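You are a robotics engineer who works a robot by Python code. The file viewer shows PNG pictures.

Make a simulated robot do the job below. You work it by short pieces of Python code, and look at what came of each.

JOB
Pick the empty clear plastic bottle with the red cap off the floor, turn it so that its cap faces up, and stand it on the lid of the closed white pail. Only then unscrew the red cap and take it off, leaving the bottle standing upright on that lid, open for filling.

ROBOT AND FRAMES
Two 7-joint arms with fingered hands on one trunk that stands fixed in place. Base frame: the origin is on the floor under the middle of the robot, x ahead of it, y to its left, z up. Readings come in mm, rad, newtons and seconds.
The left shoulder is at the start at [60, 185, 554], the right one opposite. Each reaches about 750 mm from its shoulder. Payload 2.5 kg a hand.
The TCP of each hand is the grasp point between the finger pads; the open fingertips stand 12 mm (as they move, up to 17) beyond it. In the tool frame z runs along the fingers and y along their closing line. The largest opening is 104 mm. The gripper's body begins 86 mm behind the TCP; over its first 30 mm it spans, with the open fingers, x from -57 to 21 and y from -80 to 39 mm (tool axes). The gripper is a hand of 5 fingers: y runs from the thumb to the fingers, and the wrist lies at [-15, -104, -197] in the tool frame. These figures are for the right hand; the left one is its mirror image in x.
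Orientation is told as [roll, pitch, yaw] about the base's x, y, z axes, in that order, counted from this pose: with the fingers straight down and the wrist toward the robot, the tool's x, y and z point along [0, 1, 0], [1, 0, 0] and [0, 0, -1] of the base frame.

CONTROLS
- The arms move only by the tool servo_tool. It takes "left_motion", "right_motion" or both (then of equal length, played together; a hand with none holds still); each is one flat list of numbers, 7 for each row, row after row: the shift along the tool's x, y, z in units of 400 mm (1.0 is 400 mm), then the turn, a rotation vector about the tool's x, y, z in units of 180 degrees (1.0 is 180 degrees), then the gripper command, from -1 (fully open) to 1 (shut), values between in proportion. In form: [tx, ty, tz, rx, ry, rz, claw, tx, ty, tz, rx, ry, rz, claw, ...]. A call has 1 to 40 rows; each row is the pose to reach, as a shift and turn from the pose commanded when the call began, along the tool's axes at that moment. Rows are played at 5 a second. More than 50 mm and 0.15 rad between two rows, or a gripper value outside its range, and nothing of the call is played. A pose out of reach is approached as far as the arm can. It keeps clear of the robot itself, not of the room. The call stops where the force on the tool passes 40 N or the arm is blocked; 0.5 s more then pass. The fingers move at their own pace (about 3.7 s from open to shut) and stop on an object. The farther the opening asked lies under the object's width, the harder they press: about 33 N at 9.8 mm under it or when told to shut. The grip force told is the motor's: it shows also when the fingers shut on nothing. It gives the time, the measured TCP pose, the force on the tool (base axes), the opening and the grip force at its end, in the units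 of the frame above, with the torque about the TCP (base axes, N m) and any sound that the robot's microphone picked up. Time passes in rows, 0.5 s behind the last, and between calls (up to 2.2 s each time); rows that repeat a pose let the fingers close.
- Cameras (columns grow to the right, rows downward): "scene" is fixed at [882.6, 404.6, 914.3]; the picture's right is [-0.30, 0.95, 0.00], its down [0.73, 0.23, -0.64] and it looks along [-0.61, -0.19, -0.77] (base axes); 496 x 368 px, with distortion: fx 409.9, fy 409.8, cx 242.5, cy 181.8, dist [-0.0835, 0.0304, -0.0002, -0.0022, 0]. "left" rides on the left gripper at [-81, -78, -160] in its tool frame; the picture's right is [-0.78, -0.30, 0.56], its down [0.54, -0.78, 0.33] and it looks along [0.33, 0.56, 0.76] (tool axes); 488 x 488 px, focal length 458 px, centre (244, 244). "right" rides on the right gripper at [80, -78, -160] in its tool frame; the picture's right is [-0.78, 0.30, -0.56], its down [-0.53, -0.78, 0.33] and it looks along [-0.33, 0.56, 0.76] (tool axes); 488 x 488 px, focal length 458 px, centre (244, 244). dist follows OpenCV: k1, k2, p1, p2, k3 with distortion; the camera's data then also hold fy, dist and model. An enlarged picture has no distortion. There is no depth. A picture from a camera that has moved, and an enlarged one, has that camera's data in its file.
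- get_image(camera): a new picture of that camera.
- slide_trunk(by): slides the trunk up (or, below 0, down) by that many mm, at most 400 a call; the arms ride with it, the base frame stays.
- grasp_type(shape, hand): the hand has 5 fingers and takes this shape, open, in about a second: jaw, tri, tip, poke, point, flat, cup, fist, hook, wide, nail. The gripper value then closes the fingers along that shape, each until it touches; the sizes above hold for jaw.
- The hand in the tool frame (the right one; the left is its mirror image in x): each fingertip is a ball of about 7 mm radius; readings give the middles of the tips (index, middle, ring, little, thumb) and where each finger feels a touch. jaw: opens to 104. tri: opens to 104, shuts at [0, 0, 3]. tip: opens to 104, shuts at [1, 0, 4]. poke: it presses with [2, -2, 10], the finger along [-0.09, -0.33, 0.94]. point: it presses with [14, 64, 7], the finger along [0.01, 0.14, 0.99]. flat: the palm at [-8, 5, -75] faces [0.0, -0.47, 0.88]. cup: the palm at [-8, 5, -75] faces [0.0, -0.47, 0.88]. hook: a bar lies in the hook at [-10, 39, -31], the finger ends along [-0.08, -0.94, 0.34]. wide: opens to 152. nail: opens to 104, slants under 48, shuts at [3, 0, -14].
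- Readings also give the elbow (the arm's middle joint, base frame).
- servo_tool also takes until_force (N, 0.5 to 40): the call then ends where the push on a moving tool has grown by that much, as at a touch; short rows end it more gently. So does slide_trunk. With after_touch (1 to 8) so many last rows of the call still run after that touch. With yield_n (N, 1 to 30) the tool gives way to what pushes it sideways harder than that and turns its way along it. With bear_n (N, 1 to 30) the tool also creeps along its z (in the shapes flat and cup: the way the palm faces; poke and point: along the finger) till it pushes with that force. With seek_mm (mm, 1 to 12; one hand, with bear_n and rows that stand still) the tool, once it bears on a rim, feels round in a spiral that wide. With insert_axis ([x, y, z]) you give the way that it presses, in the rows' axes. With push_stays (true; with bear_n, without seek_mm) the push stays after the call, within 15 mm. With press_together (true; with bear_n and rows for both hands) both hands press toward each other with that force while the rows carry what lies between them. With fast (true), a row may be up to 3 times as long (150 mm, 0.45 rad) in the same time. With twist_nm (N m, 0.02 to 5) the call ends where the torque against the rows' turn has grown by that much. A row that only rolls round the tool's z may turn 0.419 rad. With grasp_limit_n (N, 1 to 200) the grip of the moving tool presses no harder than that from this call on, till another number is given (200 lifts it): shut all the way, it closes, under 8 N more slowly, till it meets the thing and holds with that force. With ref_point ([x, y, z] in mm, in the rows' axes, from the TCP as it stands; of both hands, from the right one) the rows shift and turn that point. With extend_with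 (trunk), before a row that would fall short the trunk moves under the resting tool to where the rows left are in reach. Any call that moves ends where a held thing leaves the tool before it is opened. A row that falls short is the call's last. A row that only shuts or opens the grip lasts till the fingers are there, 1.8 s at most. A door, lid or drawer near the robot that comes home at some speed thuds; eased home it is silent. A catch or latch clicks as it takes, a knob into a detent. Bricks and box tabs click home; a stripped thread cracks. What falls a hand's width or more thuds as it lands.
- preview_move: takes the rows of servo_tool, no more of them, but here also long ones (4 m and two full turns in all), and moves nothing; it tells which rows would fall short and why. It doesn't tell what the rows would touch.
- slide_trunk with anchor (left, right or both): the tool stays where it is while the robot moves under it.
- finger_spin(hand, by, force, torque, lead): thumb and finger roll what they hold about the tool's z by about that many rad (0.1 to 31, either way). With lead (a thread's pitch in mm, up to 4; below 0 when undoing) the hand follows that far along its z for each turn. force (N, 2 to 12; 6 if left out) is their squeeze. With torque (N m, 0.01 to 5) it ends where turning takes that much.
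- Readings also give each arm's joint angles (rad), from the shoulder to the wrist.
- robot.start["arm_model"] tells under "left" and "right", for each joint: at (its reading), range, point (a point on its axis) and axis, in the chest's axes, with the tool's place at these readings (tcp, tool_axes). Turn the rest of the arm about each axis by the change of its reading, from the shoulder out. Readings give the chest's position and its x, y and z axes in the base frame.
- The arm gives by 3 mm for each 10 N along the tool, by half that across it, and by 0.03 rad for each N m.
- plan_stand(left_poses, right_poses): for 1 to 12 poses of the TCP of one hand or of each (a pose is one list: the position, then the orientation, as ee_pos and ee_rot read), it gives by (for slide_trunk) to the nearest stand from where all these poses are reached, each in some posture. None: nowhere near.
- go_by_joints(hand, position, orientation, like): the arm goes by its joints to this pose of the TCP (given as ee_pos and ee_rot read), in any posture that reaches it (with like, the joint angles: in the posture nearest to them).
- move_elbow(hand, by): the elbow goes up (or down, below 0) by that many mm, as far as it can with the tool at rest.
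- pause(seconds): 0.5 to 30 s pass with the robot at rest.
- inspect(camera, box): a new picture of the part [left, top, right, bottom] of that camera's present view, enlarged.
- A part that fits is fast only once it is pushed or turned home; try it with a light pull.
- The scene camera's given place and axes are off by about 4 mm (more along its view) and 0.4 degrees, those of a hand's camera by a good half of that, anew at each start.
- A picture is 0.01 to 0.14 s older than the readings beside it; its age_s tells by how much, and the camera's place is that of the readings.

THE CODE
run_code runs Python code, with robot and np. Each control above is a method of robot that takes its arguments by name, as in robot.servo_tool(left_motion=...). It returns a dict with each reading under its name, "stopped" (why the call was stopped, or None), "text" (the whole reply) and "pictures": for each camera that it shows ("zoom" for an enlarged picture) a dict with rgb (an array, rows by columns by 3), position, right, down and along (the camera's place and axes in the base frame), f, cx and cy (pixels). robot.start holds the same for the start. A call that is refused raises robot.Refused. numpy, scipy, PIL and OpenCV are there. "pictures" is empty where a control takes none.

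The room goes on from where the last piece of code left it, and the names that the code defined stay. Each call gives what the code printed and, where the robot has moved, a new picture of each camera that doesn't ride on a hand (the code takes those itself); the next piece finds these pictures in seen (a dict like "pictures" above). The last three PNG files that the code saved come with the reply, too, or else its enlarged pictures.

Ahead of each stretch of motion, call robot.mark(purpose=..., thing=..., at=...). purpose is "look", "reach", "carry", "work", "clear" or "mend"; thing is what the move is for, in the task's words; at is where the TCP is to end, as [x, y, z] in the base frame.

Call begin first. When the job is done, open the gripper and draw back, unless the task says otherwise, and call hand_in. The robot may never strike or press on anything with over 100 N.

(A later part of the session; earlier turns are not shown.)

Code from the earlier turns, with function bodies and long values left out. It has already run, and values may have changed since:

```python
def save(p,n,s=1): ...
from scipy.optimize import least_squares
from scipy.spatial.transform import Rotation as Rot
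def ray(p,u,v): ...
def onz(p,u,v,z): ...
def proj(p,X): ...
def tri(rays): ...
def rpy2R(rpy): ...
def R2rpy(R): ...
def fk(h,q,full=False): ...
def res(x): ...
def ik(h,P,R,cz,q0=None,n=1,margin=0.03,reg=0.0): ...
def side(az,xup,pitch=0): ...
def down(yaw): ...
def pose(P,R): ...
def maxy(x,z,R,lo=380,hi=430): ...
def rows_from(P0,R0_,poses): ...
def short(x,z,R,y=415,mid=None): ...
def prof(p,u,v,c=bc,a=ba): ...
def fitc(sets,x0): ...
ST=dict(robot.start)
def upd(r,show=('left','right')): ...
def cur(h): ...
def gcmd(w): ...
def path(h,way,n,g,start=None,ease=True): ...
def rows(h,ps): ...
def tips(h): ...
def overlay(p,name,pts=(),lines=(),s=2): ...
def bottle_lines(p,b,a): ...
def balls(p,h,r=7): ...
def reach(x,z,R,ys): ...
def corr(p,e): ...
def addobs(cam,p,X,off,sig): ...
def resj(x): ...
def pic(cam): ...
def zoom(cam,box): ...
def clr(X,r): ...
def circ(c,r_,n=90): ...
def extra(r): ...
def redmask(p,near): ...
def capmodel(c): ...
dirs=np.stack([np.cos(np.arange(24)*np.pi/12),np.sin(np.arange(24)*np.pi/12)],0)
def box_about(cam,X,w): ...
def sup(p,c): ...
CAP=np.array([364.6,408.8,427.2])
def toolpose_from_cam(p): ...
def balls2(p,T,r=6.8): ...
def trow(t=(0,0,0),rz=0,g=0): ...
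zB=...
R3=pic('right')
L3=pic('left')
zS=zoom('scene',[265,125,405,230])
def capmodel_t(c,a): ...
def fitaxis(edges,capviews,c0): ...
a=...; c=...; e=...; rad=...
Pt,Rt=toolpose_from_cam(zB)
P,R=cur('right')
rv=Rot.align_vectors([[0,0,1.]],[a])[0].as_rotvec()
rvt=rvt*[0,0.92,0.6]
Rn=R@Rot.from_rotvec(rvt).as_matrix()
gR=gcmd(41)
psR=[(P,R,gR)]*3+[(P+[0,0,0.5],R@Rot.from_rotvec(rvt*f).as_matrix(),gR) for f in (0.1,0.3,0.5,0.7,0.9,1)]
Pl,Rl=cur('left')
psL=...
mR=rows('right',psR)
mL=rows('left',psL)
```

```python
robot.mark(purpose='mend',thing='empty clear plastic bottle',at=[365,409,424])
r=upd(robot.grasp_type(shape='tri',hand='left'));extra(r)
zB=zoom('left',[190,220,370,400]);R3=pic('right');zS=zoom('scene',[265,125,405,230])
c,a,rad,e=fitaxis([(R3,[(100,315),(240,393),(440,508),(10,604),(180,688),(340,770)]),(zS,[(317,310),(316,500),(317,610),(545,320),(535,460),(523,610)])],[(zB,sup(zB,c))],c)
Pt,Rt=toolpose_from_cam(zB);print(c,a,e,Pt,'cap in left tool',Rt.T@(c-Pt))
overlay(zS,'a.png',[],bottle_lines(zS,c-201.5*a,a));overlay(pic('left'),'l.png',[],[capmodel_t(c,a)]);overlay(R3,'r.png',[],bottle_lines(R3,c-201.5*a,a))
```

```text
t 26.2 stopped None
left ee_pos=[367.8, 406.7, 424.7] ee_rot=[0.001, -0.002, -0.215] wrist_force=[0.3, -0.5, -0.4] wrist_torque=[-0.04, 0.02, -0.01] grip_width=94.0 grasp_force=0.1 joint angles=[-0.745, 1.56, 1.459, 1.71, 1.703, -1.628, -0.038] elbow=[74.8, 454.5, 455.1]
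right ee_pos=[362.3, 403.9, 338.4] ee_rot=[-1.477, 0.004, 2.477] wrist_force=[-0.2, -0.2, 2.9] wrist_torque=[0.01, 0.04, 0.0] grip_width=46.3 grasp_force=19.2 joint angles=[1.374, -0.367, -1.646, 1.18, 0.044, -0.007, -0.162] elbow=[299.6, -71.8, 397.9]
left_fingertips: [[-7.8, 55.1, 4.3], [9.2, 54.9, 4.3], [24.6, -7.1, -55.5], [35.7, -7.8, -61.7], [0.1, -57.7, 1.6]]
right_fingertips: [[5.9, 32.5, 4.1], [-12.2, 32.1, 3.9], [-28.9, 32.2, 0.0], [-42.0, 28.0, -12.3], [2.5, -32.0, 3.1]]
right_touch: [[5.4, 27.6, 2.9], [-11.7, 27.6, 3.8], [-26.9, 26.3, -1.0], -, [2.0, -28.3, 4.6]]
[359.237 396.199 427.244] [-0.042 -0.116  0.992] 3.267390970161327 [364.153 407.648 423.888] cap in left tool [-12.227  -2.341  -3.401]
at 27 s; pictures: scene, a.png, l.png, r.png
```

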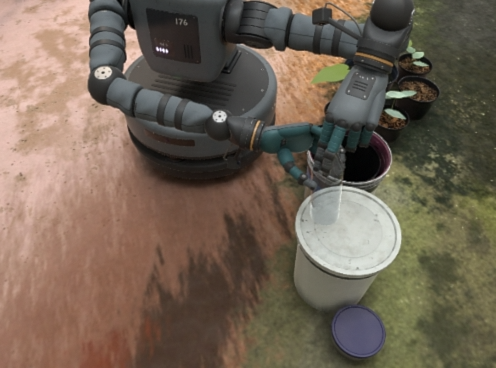

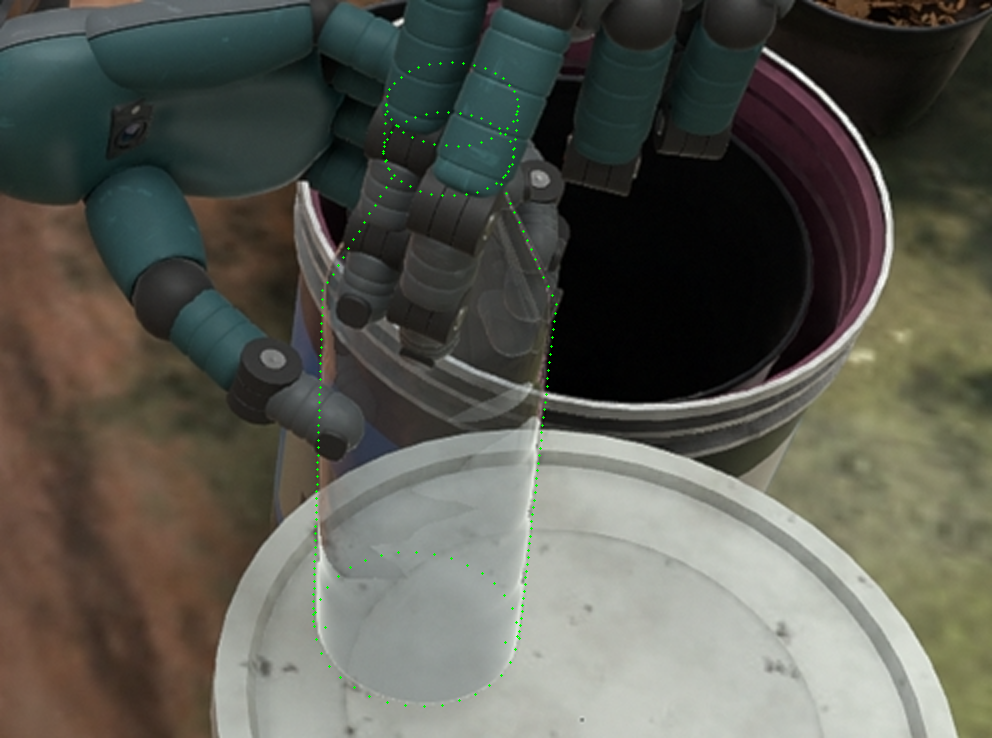

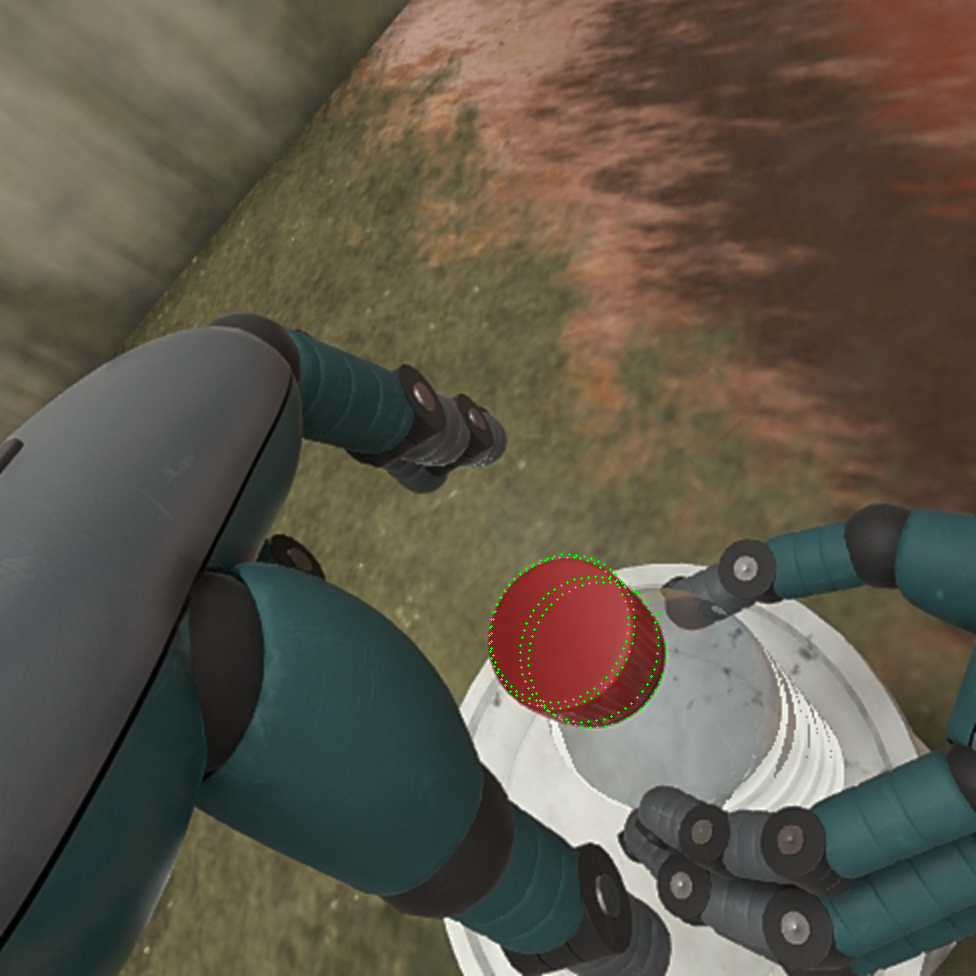

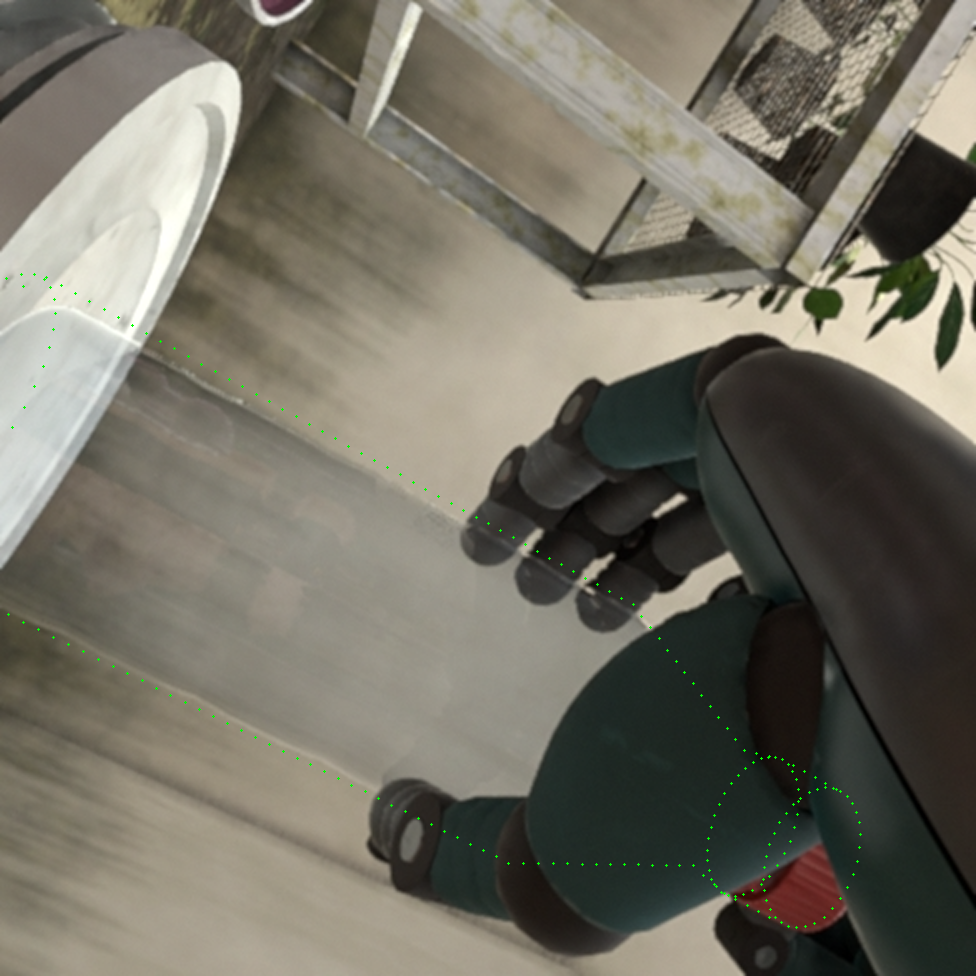

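```python
d=(zB['position']-c);cc=c+d/d[2]*1.3
Rtilt=Rot.align_vectors([a],[[0,0,1.]])[0].as_matrix()
Rg=Rtilt@down(0);Pg=cc-4.0*a-Rg@[0.5,0,0]
n=6;ps=path('left',[(Pg,Rg)],n,list(np.linspace(gcmd(80),gcmd(43),n)),start=(Pt,Rt))
mL=rows_from(Pt,Rt,ps);t=robot.preview_move(left_motion=mL)['text'];print(t)
if t.startswith('every'):
    r=upd(robot.servo_tool(left_motion=mL,grasp_limit_n=8));extra(r)
    zL=zoom('left',[170,240,350,420]);Pt,Rt=toolpose_from_cam(zL)
    sL=sup(zL,cc);fL=least_squares(lambda c:(proj(zL,capmodel_t(c,a))@dirs).max(0)-sL,cc);print(Pt,fL.x,np.abs(fL.fun).max(),'cap top in tool',Rt.T@(fL.x-Pt))
    tp=Pt+np.array(ST['left_fingertips'])@Rt.T
    overlay(zL,'l.png',tp,[capmodel_t(fL.x,a)]+balls2(zL,tp[[0,1,4]]));overlay(zoom('scene',[290,120,374,183]),'a.png')
```

```text
every row is in reach
left fingertips at the last pose, as now bent (base frame): [[417.0, 387.0, 422.0], [421.0, 405.0, 424.0], [353.0, 414.0, 482.0], [351.0, 424.0, 490.0], [303.0, 396.0, 421.0]]
t 28.2 stopped None
left ee_pos=[360.2, 395.8, 425.7] ee_rot=[0.122, -0.038, -0.005] wrist_force=[0.2, -0.4, 0.4] wrist_torque=[0.04, 0.04, 0.02] grip_width=45.0 grasp_force=0.0 joint angles=[-0.712, 1.534, 1.47, 1.963, 1.501, -1.669, 0.272] elbow=[67.6, 458.6, 449.3]
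right ee_pos=[361.2, 402.5, 337.1] ee_rot=[-1.477, 0.003, 2.476] wrist_force=[-0.1, 0.5, 1.2] wrist_torque=[0.03, 0.12, -0.01] grip_width=46.4 grasp_force=17.7 joint angles=[1.372, -0.367, -1.646, 1.18, 0.044, -0.007, -0.162] elbow=[299.8, -67.6, 395.9]
left_fingertips: [[-8.0, 29.1, 3.9], [8.6, 29.1, 3.9], [24.6, -7.1, -55.5], [35.7, -7.8, -61.7], [0.4, -30.2, 3.2]]
right_fingertips: [[6.5, 31.1, 3.8], [-11.2, 31.7, 4.0], [-27.5, 32.3, -0.3], [-42.0, 28.0, -12.3], [0.6, -31.8, 2.6]]
right_touch: [[6.9, 27.8, 2.5], [-11.3, 28.3, 3.8], [-27.6, 27.9, 0.1], -, [-0.5, -26.9, 3.3]]
left joints allow a turn about the tool's z of: [1.571, -0.873]
[358.868 396.15  425.702] [360.982 401.59  426.703] 6.058050581306588 cap top in tool [ 5.513  2.144 -0.249]
at 28 s; pictures: scene, l.png, a.png
```

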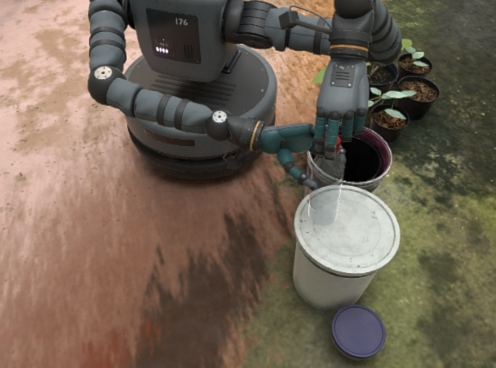

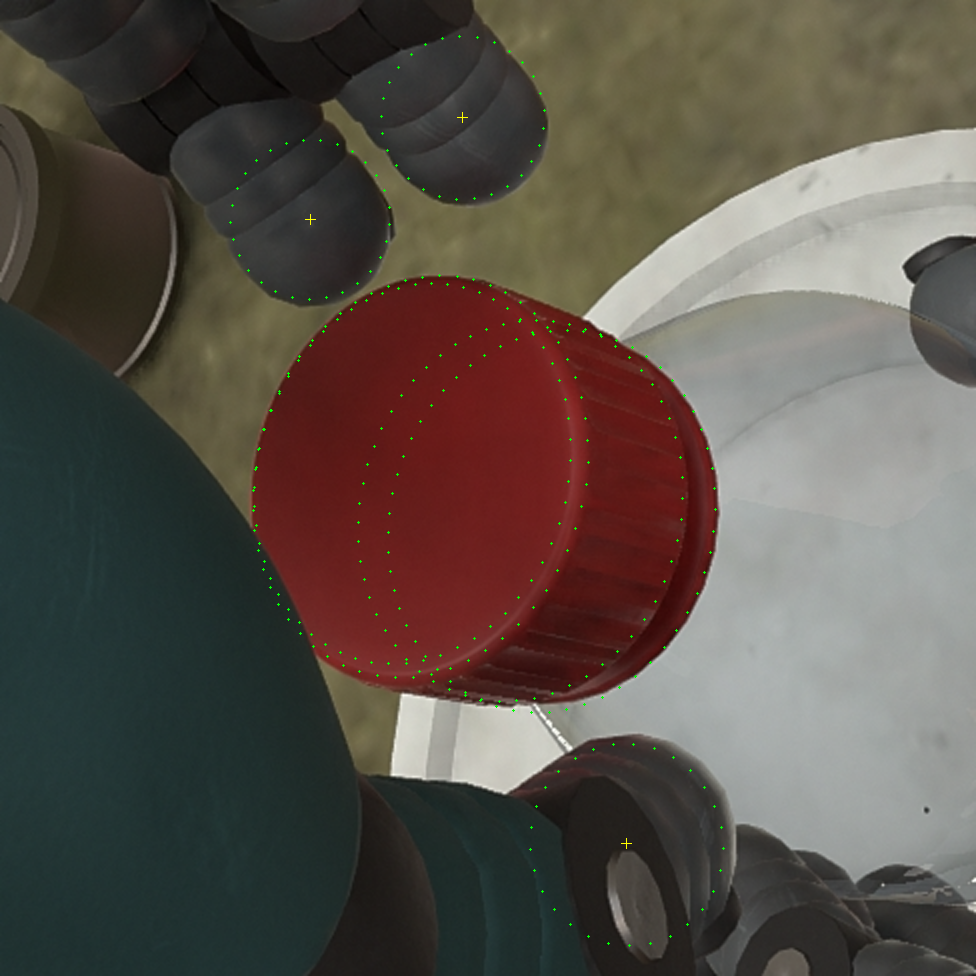

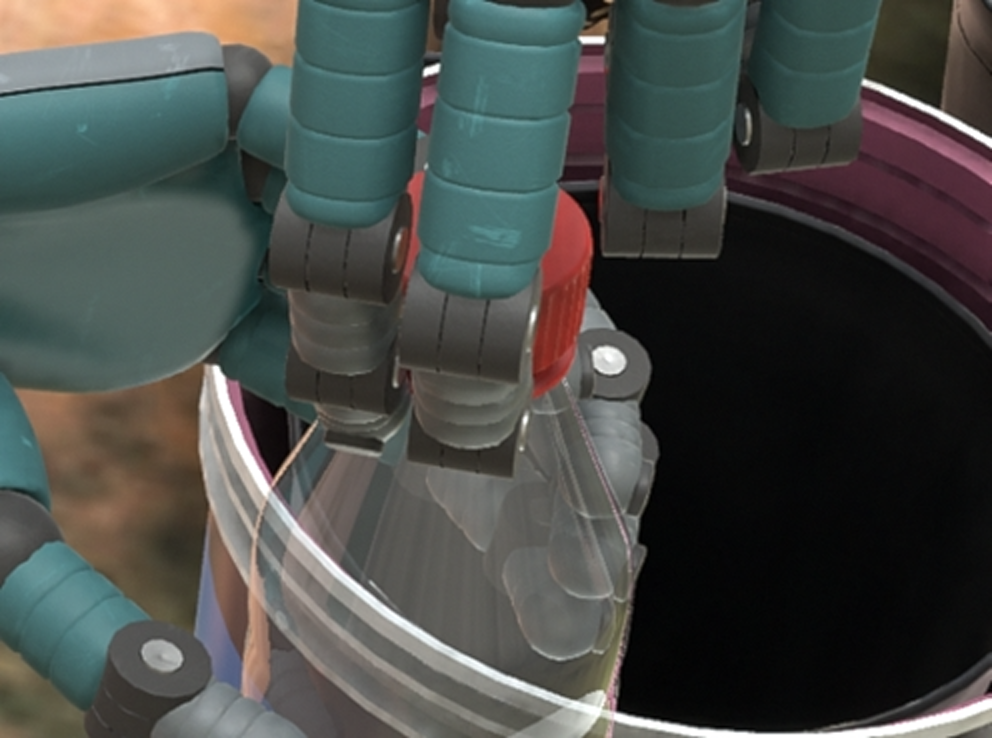

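```python
R3=pic('right');zS=zoom('scene',[265,125,405,230]);L3=pic('left')
overlay(zS,'a.png',[],bottle_lines(zS,c-201.5*a,a));overlay(R3,'r.png',[],bottle_lines(R3,c-201.5*a,a));overlay(L3,'l.png',[],bottle_lines(L3,c-201.5*a,a))
```

```text
at 28 s; pictures: a.png, r.png, l.png
```

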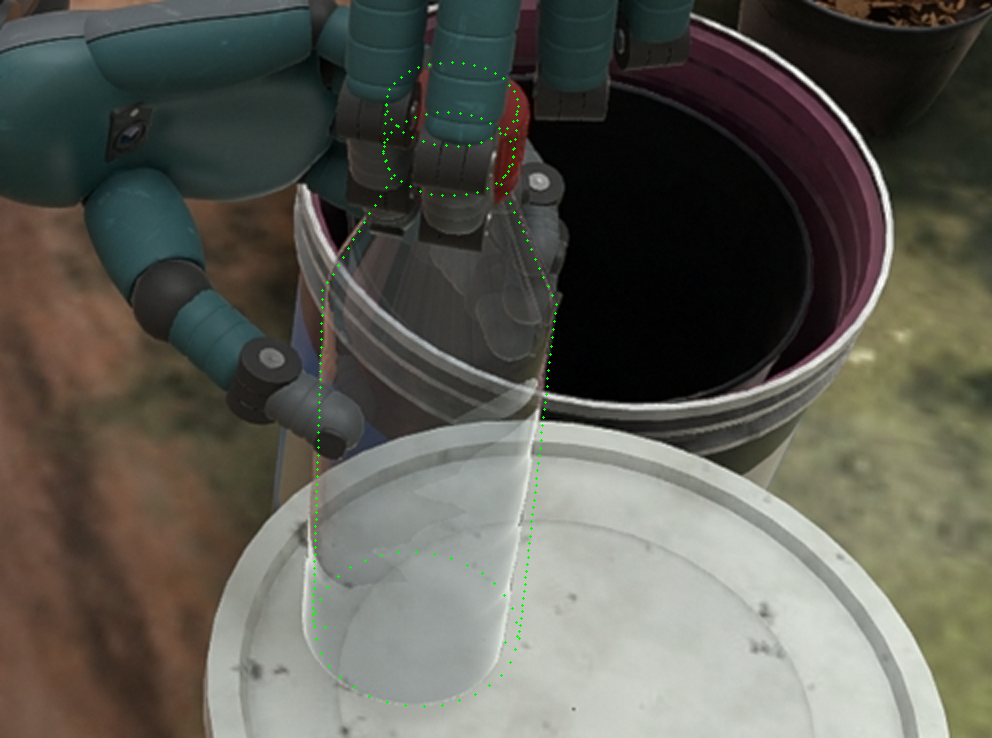

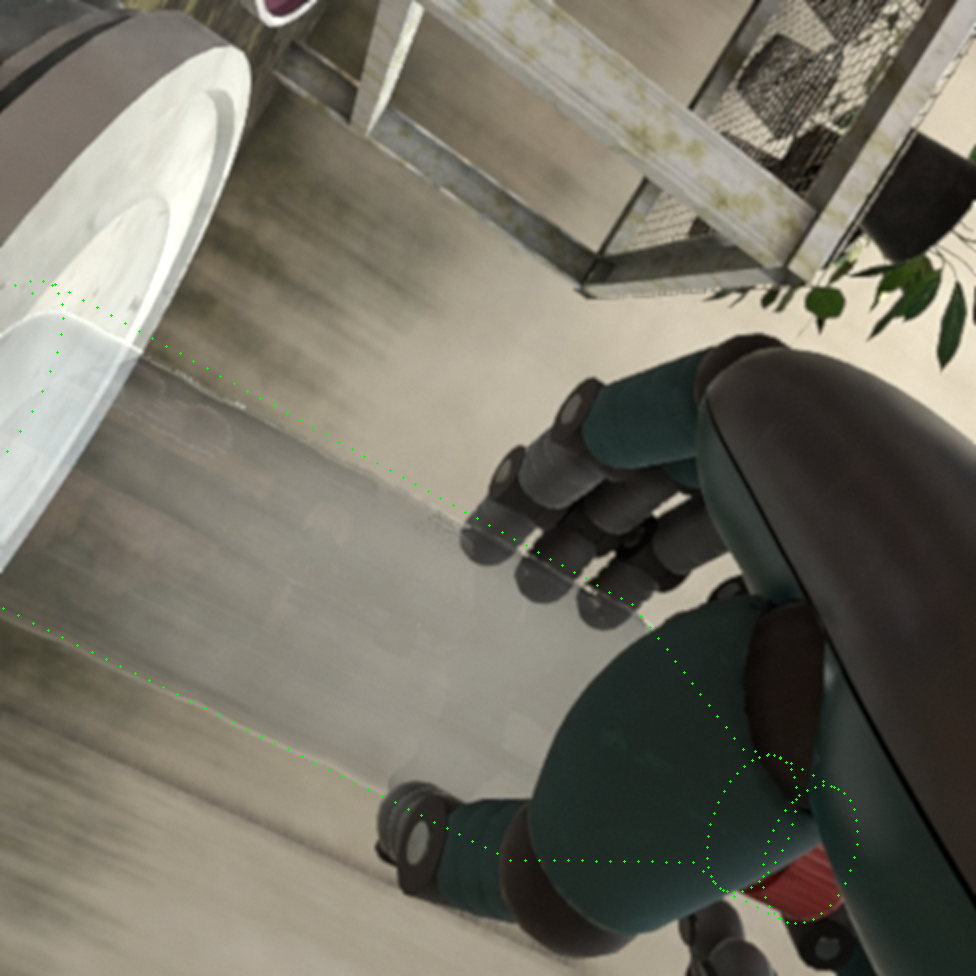

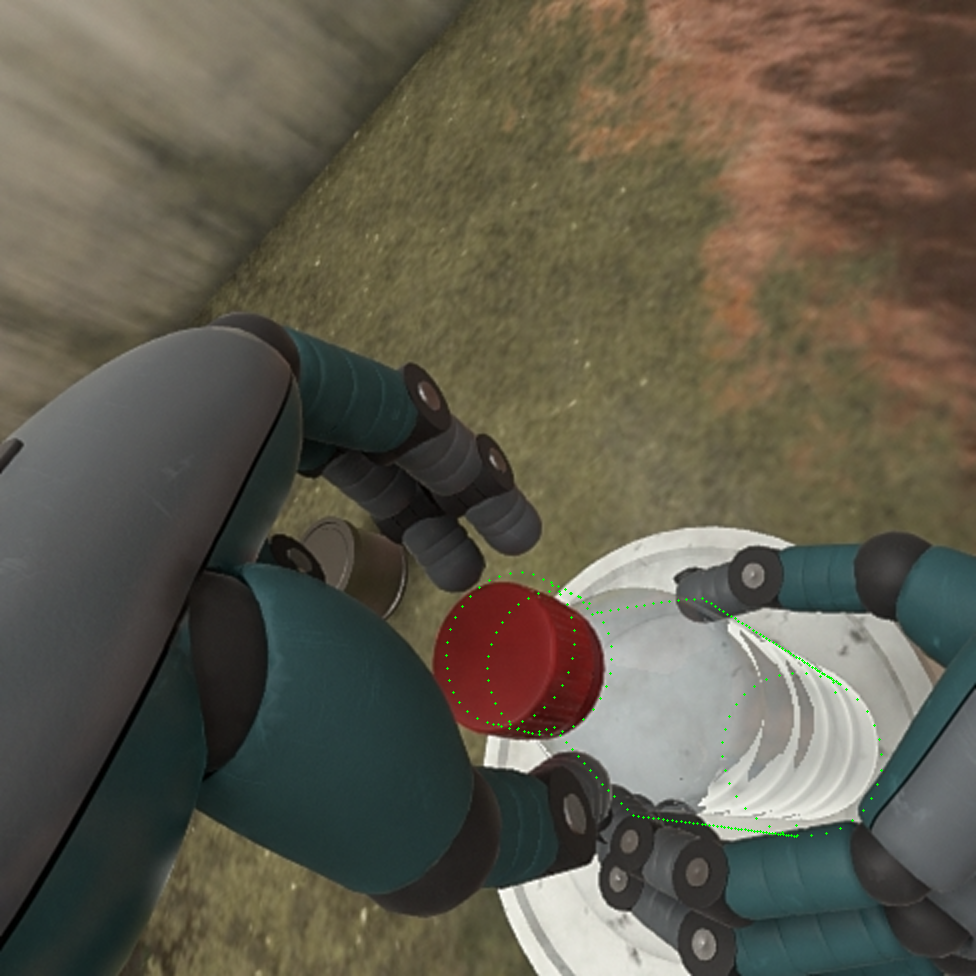

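```python
def fitaxis2(edges,capviews,c0,skip=()):
    keep=np.array([i not in skip for i in range(24)])
    def res(x):
        c=x[:3];a=np.r_[x[3:5],1];a/=np.linalg.norm(a);out=[]
        for p,pts in edges:
            for u,v in pts:
                o,d=ray(p,u/2,v/2);n=np.cross(d,a);n/=np.linalg.norm(n);out.append((abs((c-o)@n)-x[5])/0.7)
        for p,s_ in capviews: out+=list((((proj(p,capmodel_t(c,a))@dirs).max(0)-s_)/6)[keep])
        return out
    f=least_squares(res,np.r_[c0,0,-0.05,29]);a=np.r_[f.x[3:5],1];a/=np.linalg.norm(a);return f.x[:3],a,f.x[5],np.abs(f.fun).max()
zL=zoom('left',[170,240,350,420]);Pt,Rt=toolpose_from_cam(zL);sL=sup(zL,cc)
c,a,rad,e=fitaxis2([(R3,[(100,325),(240,404),(440,518),(10,620),(180,699),(340,776)]),(zS,[(323,310),(309,500),(302,610),(549,320),(531,460),(508,610)])],[(zL,sL)],cc,skip=(9,10,11))
print(c,a,rad,e,np.degrees(np.arccos(a[2])),'bottom',c-201.5*a)
P,R=cur('right');print('axis in right tool',R.T@a,'point',R.T@(c+a*((P-c)@a)-P))
print(Pt,'cap in left tool',Rt.T@(c-Pt),Rt.T@a)
keep=np.array([i not in (9,10,11) for i in range(24)])
fL=least_squares(lambda c:((proj(zL,capmodel_t(c,a))@dirs).max(0)-sL)[keep],cc);print(fL.x,np.abs(fL.fun).max(),'left only, in tool',Rt.T@(fL.x-Pt))
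print('lid centre now',onz(zS,574/2,709/2,226.5))
overlay(zoom('scene',[270,170,430,368]),'a.png')
```

```text
[359.003 399.493 430.393] [-0.053 -0.078  0.996] 28.692185527253343 2.247740450255772 5.398049666404785 bottom [369.656 415.172 229.787]
axis in right tool [-0.982 -0.009 -0.187] point [-0.947  0.473  4.961]
[358.868 396.15  425.702] cap in left tool [ 3.882  0.328 -4.246] [ 0.043 -0.01  -0.999]
[360.852 402.021 426.854] 4.690091770873494 left only, in tool [ 5.96   2.02  -0.352]
lid centre now [380.557 468.31  226.5  ]
at 28 s; pictures: a.png
```

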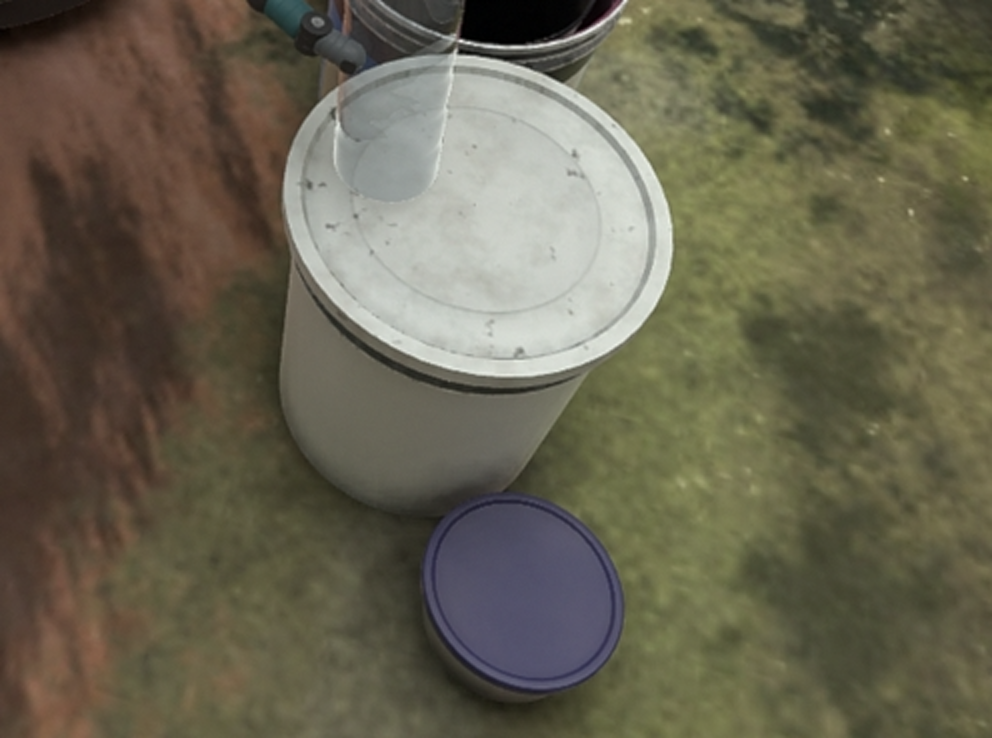

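```python
Rg=Rot.align_vectors([a],[[0,0,1.]])[0].as_matrix()@down(0);Pg=Pt+Rt@[4.7,1.2,1.5]
ps=[((Pt+Pg)/2,Rg,gcmd(43)),(Pg,Rg,gcmd(39)),(Pg,Rg,gcmd(18))]
r=upd(robot.servo_tool(left_motion=rows_from(Pt,Rt,ps),grasp_limit_n=8));extra(r)
zL=zoom('left',[170,240,350,420]);Pt,Rt=toolpose_from_cam(zL);sL=sup(zL,cc)
fL=least_squares(lambda c:((proj(zL,capmodel_t(c,a))@dirs).max(0)-sL),cc,loss='soft_l1');print(Pt,fL.x,np.abs(fL.fun).max(),'left only, in tool',Rt.T@(fL.x-Pt))
overlay(zL,'l.png');zS=zoom('scene',[265,125,405,230]);overlay(zS,'a.png',[],bottle_lines(zS,c-201.5*a,a))
```

```text
t 30.1 stopped None
left ee_pos=[362.8, 399.9, 424.7] ee_rot=[0.077, -0.051, -0.004] wrist_force=[-1.0, 1.1, 0.3] wrist_torque=[0.02, 0.01, -0.02] grip_width=28.1 grasp_force=8.5 joint angles=[-0.709, 1.517, 1.464, 1.929, 1.524, -1.644, 0.251] elbow=[64.7, 453.1, 448.2]
right ee_pos=[363.9, 402.7, 338.2] ee_rot=[-1.476, 0.001, 2.476] wrist_force=[1.9, -1.6, 1.6] wrist_torque=[0.06, 0.18, 0.03] grip_width=46.4 grasp_force=18.2 joint angles=[1.372, -0.365, -1.646, 1.178, 0.045, -0.003, -0.162] elbow=[299.8, -67.6, 395.9]
left_fingertips: [[-7.5, 20.0, 4.5], [9.6, 19.8, 3.0], [25.0, -7.0, -62.8], [36.6, -7.3, -68.0], [0.0, -20.4, 1.6]]
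left_touch: [[-5.7, 15.1, 3.7], [7.2, 15.1, 2.9], -, -, [0.2, -14.5, 2.1]]
right_fingertips: [[6.5, 31.1, 3.8], [-11.2, 31.7, 4.0], [-26.8, 32.4, -0.4], [-42.0, 28.0, -12.3], [0.1, -32.4, 2.8]]
right_touch: [[5.9, 27.2, 3.4], [-11.3, 27.1, 3.8], [-26.4, 26.3, 0.2], -, [0.0, -28.1, 3.1]]
left joints allow a turn about the tool's z of: [1.571, -2.618]
[360.134 400.182 426.782] [362.697 401.906 429.352] 12.934326582894016 left only, in tool [ 1.906  2.695 -2.291]
at 30 s; pictures: scene, l.png, a.png
```

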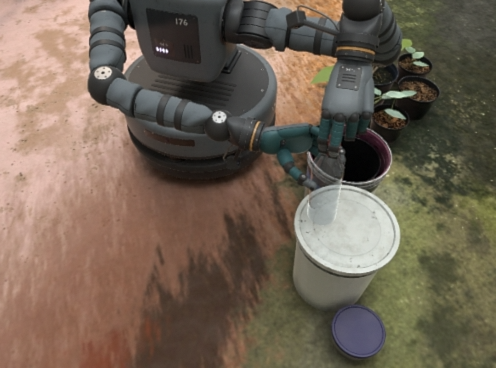

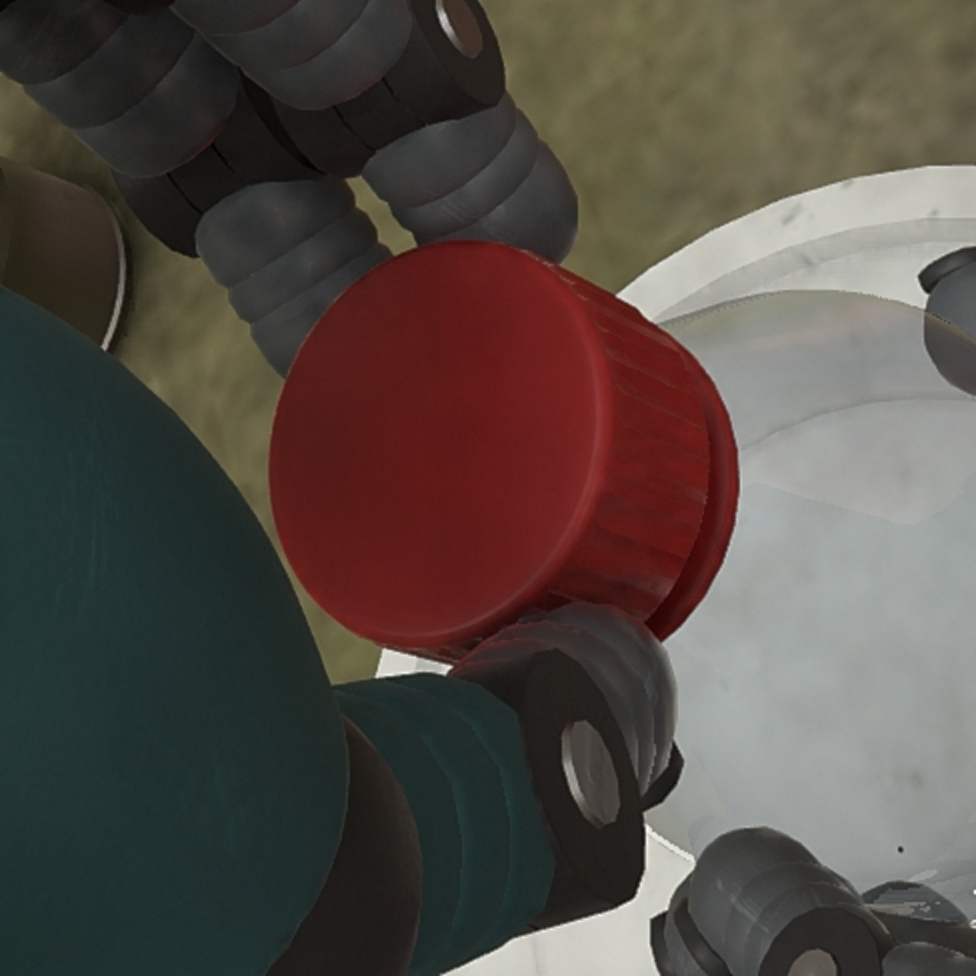

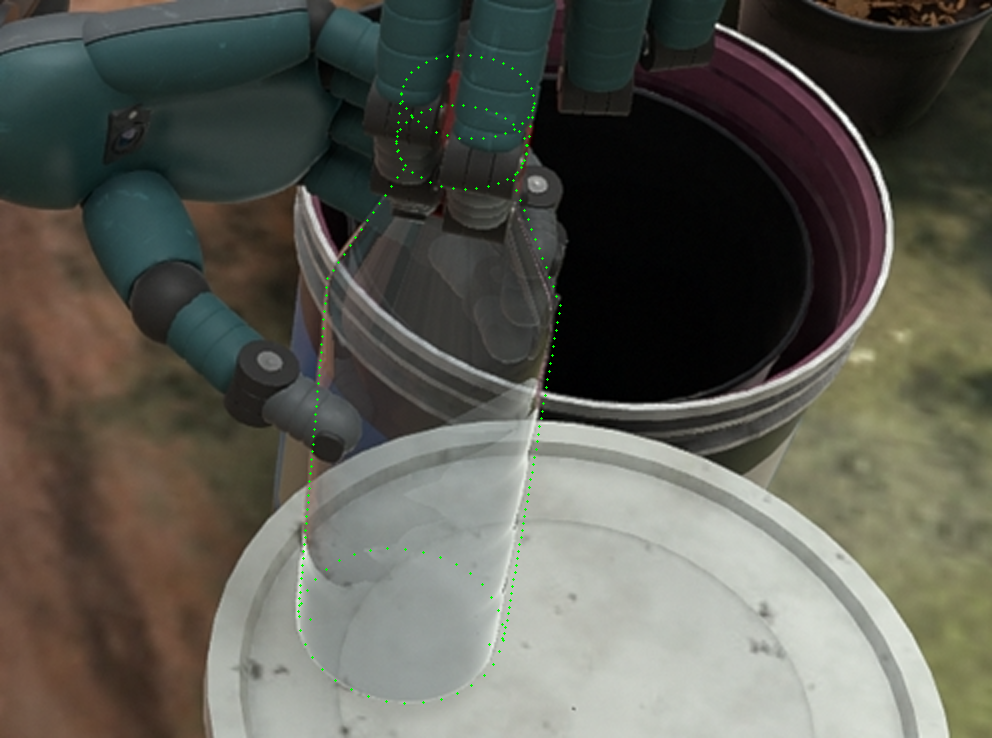

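```python
Pl,Rl=cur('left');Pl0_=Pl.copy();Rv=down(0)
ps=[(Pl,Rl,gcmd(18))]*4+path('left',[(Pl+[3.3,7.0,1.0],Rv)],5,gcmd(18))
r=upd(robot.servo_tool(left_motion=rows('left',ps),right_motion=trow(g=gcmd(66))*len(ps)));extra(r)
if r['stopped'] is None:
    r=upd(robot.servo_tool(left_motion=sum([trow((0,0,d),0,gcmd(18)) for d in (1,2,3,4,5,6,7)],[]),until_force=2.0));extra(r)
R3=pic('right');zS=zoom('scene',[265,125,405,230]);L3=pic('left');b2=np.array([364.6,407.3,226]);UP=np.array([0,0,1.])
overlay(zS,'a.png',[],bottle_lines(zS,b2,UP));overlay(R3,'r.png',[],bottle_lines(R3,b2,UP));overlay(L3,'l.png',[],bottle_lines(L3,b2,UP))
```

```text
t 33.1 stopped None
left ee_pos=[365.6, 407.3, 425.2] ee_rot=[-0.005, 0.008, -0.001] wrist_force=[-0.3, 0.1, -0.3] wrist_torque=[0.01, -0.03, -0.02] grip_width=26.9 grasp_force=8.3 joint angles=[-0.712, 1.557, 1.445, 1.798, 1.588, -1.658, 0.213] elbow=[71.5, 457.8, 457.5]
right ee_pos=[362.2, 402.3, 336.8] ee_rot=[-1.478, 0.007, 2.475] wrist_force=[-0.2, 0.2, -0.5] wrist_torque=[-0.04, 0.03, 0.0] grip_width=67.1 grasp_force=0.1 joint angles=[1.374, -0.367, -1.648, 1.18, 0.044, -0.007, -0.164] elbow=[300.9, -71.3, 395.0]
left_fingertips: [[-8.0, 21.4, 3.8], [9.6, 19.8, 3.0], [24.6, -3.6, -65.9], [37.2, -5.4, -69.8], [-1.3, -18.3, 3.1]]
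left_touch: [[-5.7, 16.1, 4.5], [6.0, 15.2, 3.3], -, -, [-0.6, -14.6, 3.3]]
right_fingertips: [[6.0, 40.7, 4.2], [-11.5, 40.2, 4.7], [-26.9, 41.8, 0.2], [-42.2, 38.7, -10.9], [1.0, -40.1, 2.6]]
left joints allow a turn about the tool's z of: [1.396, -2.443]
right joints allow a turn about the tool's z of: [0.0, 0.0]
t 34.6 stopped stopped in row 4 (left hand): the force on the tool changed by as much as was asked; the commanded pose now lies on the row's line, as far along as the tool got
left ee_pos=[366.9, 406.0, 423.7] ee_rot=[-0.004, 0.005, 0.0] wrist_force=[-0.5, -0.3, 0.6] wrist_torque=[0.0, 0.01, -0.01] grip_width=26.6 grasp_force=8.0 joint angles=[-0.712, 1.555, 1.442, 1.801, 1.587, -1.655, 0.216] elbow=[74.0, 457.7, 450.3]
right ee_pos=[362.3, 402.3, 336.7] ee_rot=[-1.478, 0.007, 2.475] wrist_force=[0.5, -0.1, 0.0] wrist_torque=[0.01, -0.03, -0.02] grip_width=67.1 grasp_force=0.1 joint angles=[1.374, -0.367, -1.648, 1.18, 0.044, -0.007, -0.164] elbow=[300.9, -71.3, 395.0]
left_fingertips: [[-8.0, 21.4, 3.8], [9.6, 19.8, 3.0], [24.6, -3.6, -65.9], [37.2, -5.4, -69.8], [-1.5, -20.0, 3.3]]
left_touch: [[-5.9, 16.2, 3.6], [5.6, 15.0, 3.2], -, -, [-0.7, -15.0, 3.4]]
right_fingertips: [[6.0, 40.7, 4.2], [-11.5, 40.2, 4.7], [-26.9, 41.8, 0.2], [-42.2, 38.7, -10.9], [1.0, -40.1, 2.6]]
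left joints allow a turn about the tool's z of: [1.396, -2.443]
stopped in row 4 (left hand): the force on the tool changed by as much as was asked; the commanded pose now lies on the row's line, as far along as the tool got
at 35 s; pictures: scene, a.png, r.png, l.png
```

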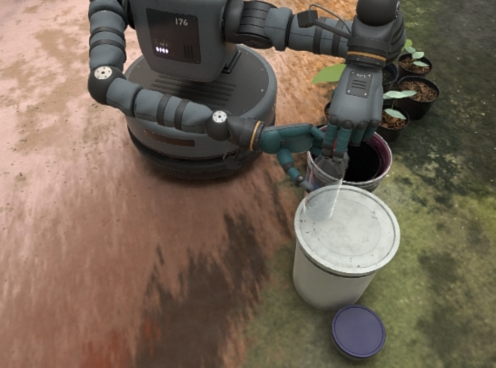

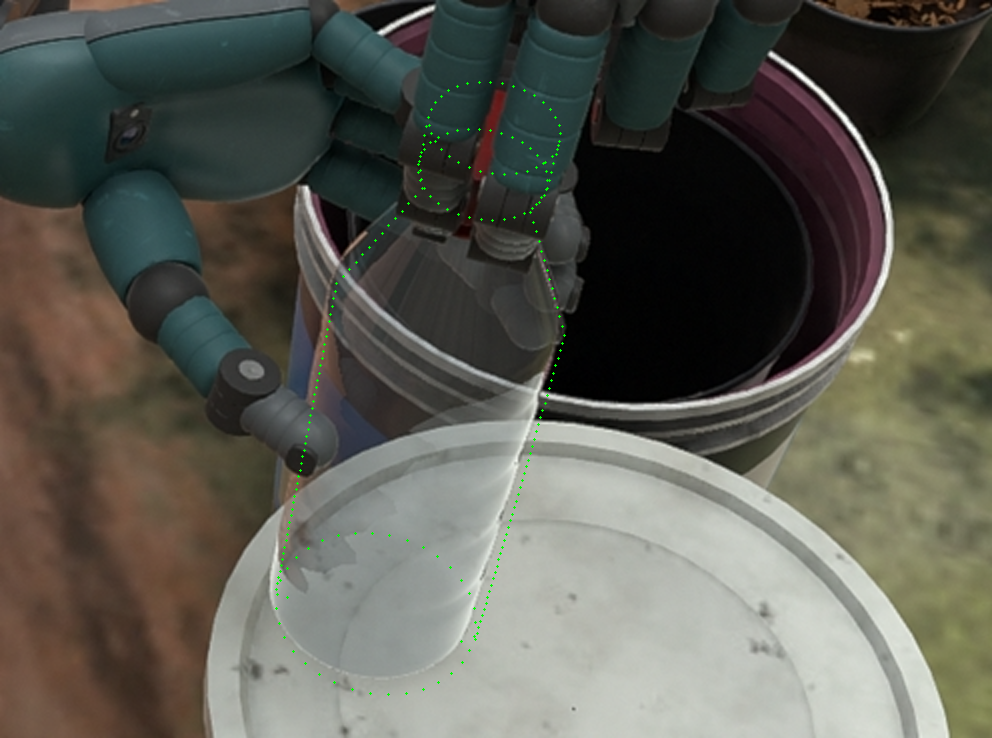

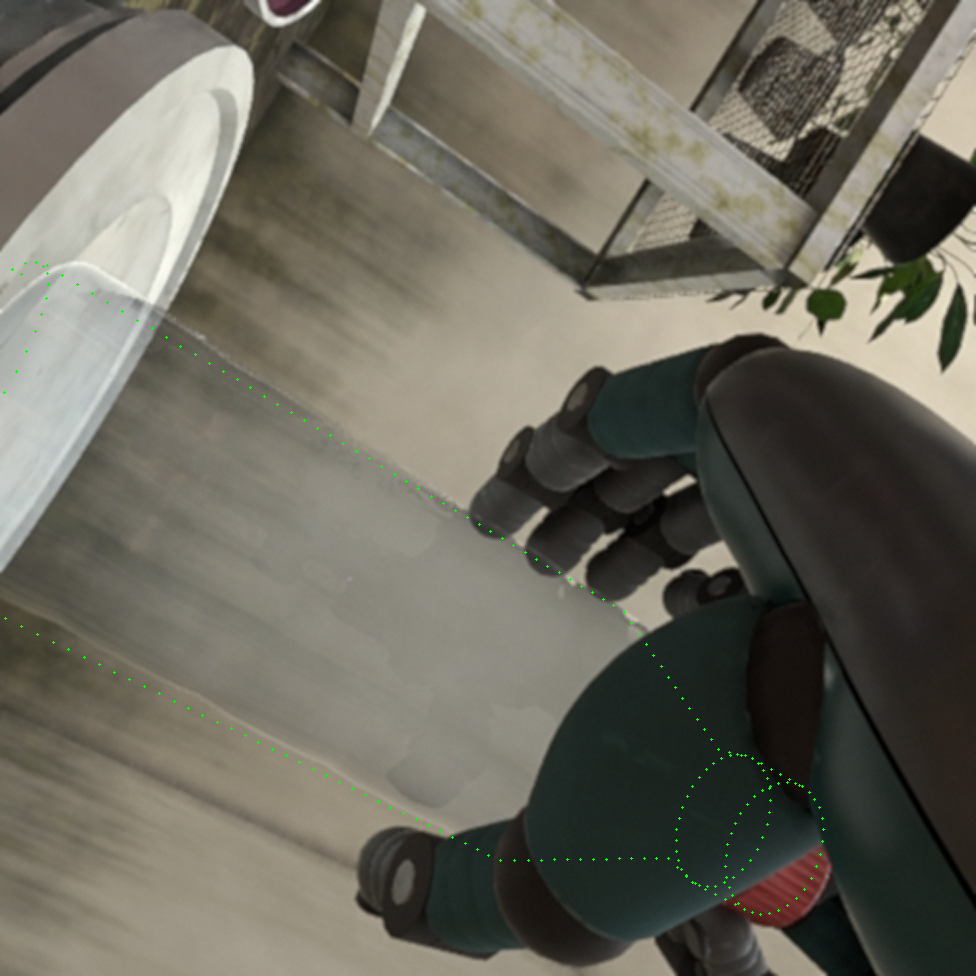

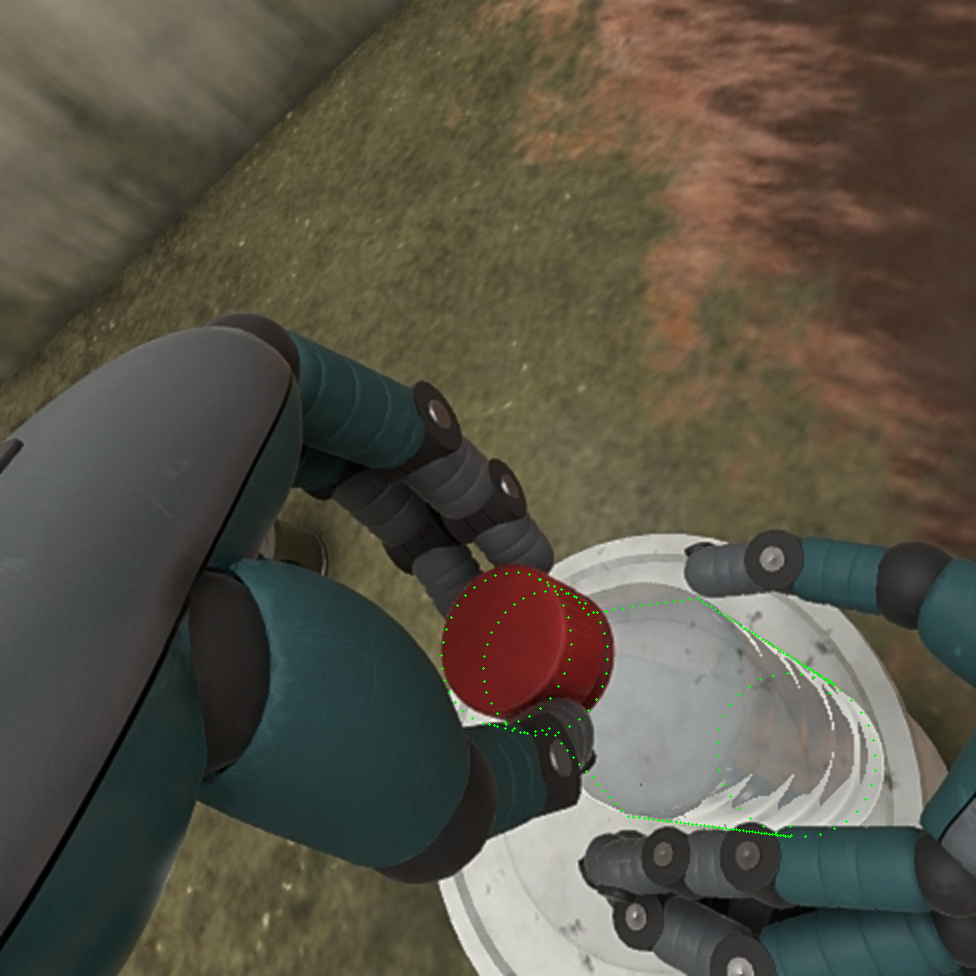

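```python
zL=zoom('left',[170,240,350,420]);Pt,Rt=toolpose_from_cam(zL);sL=sup(zL,cc)
c,a,rad,e=fitaxis2([(R3,[(120,283),(240,362),(440,494),(10,598),(180,688),(340,773)]),(zS,[(325,310),(287,500),(272,580),(561,330),(518,460),(474,610)])],[(zL,sL)],cc,skip=(4,5,6))
print(c,a,rad,e,np.degrees(np.arccos(a[2])),'bottom',c-201.5*a)
P,R=cur('right');print('axis in right tool',R.T@a,'point',R.T@(c+a*((P-c)@a)-P))
print(Pt,'cap in left tool',Rt.T@(c-Pt),Rt.T@a)
overlay(zoom('left',[370,310,488,428]),'l.png');overlay(zoom('right',[0,90,160,320]),'r.png');overlay(zL,'b.png')
```

```text
[366.619 406.894 429.299] [0.036 0.01  0.999] 29.401627719740098 0.9942580227394718 2.1211209132184616 bottom [359.449 404.844 227.937]
axis in right tool [-0.998 -0.029 -0.063] point [-0.261  1.457  3.49 ]
[364.271 406.714 424.853] cap in left tool [ 0.159  2.336 -4.454] [ 0.007  0.033 -1.   ]
at 35 s; pictures: l.png, r.png, b.png
```

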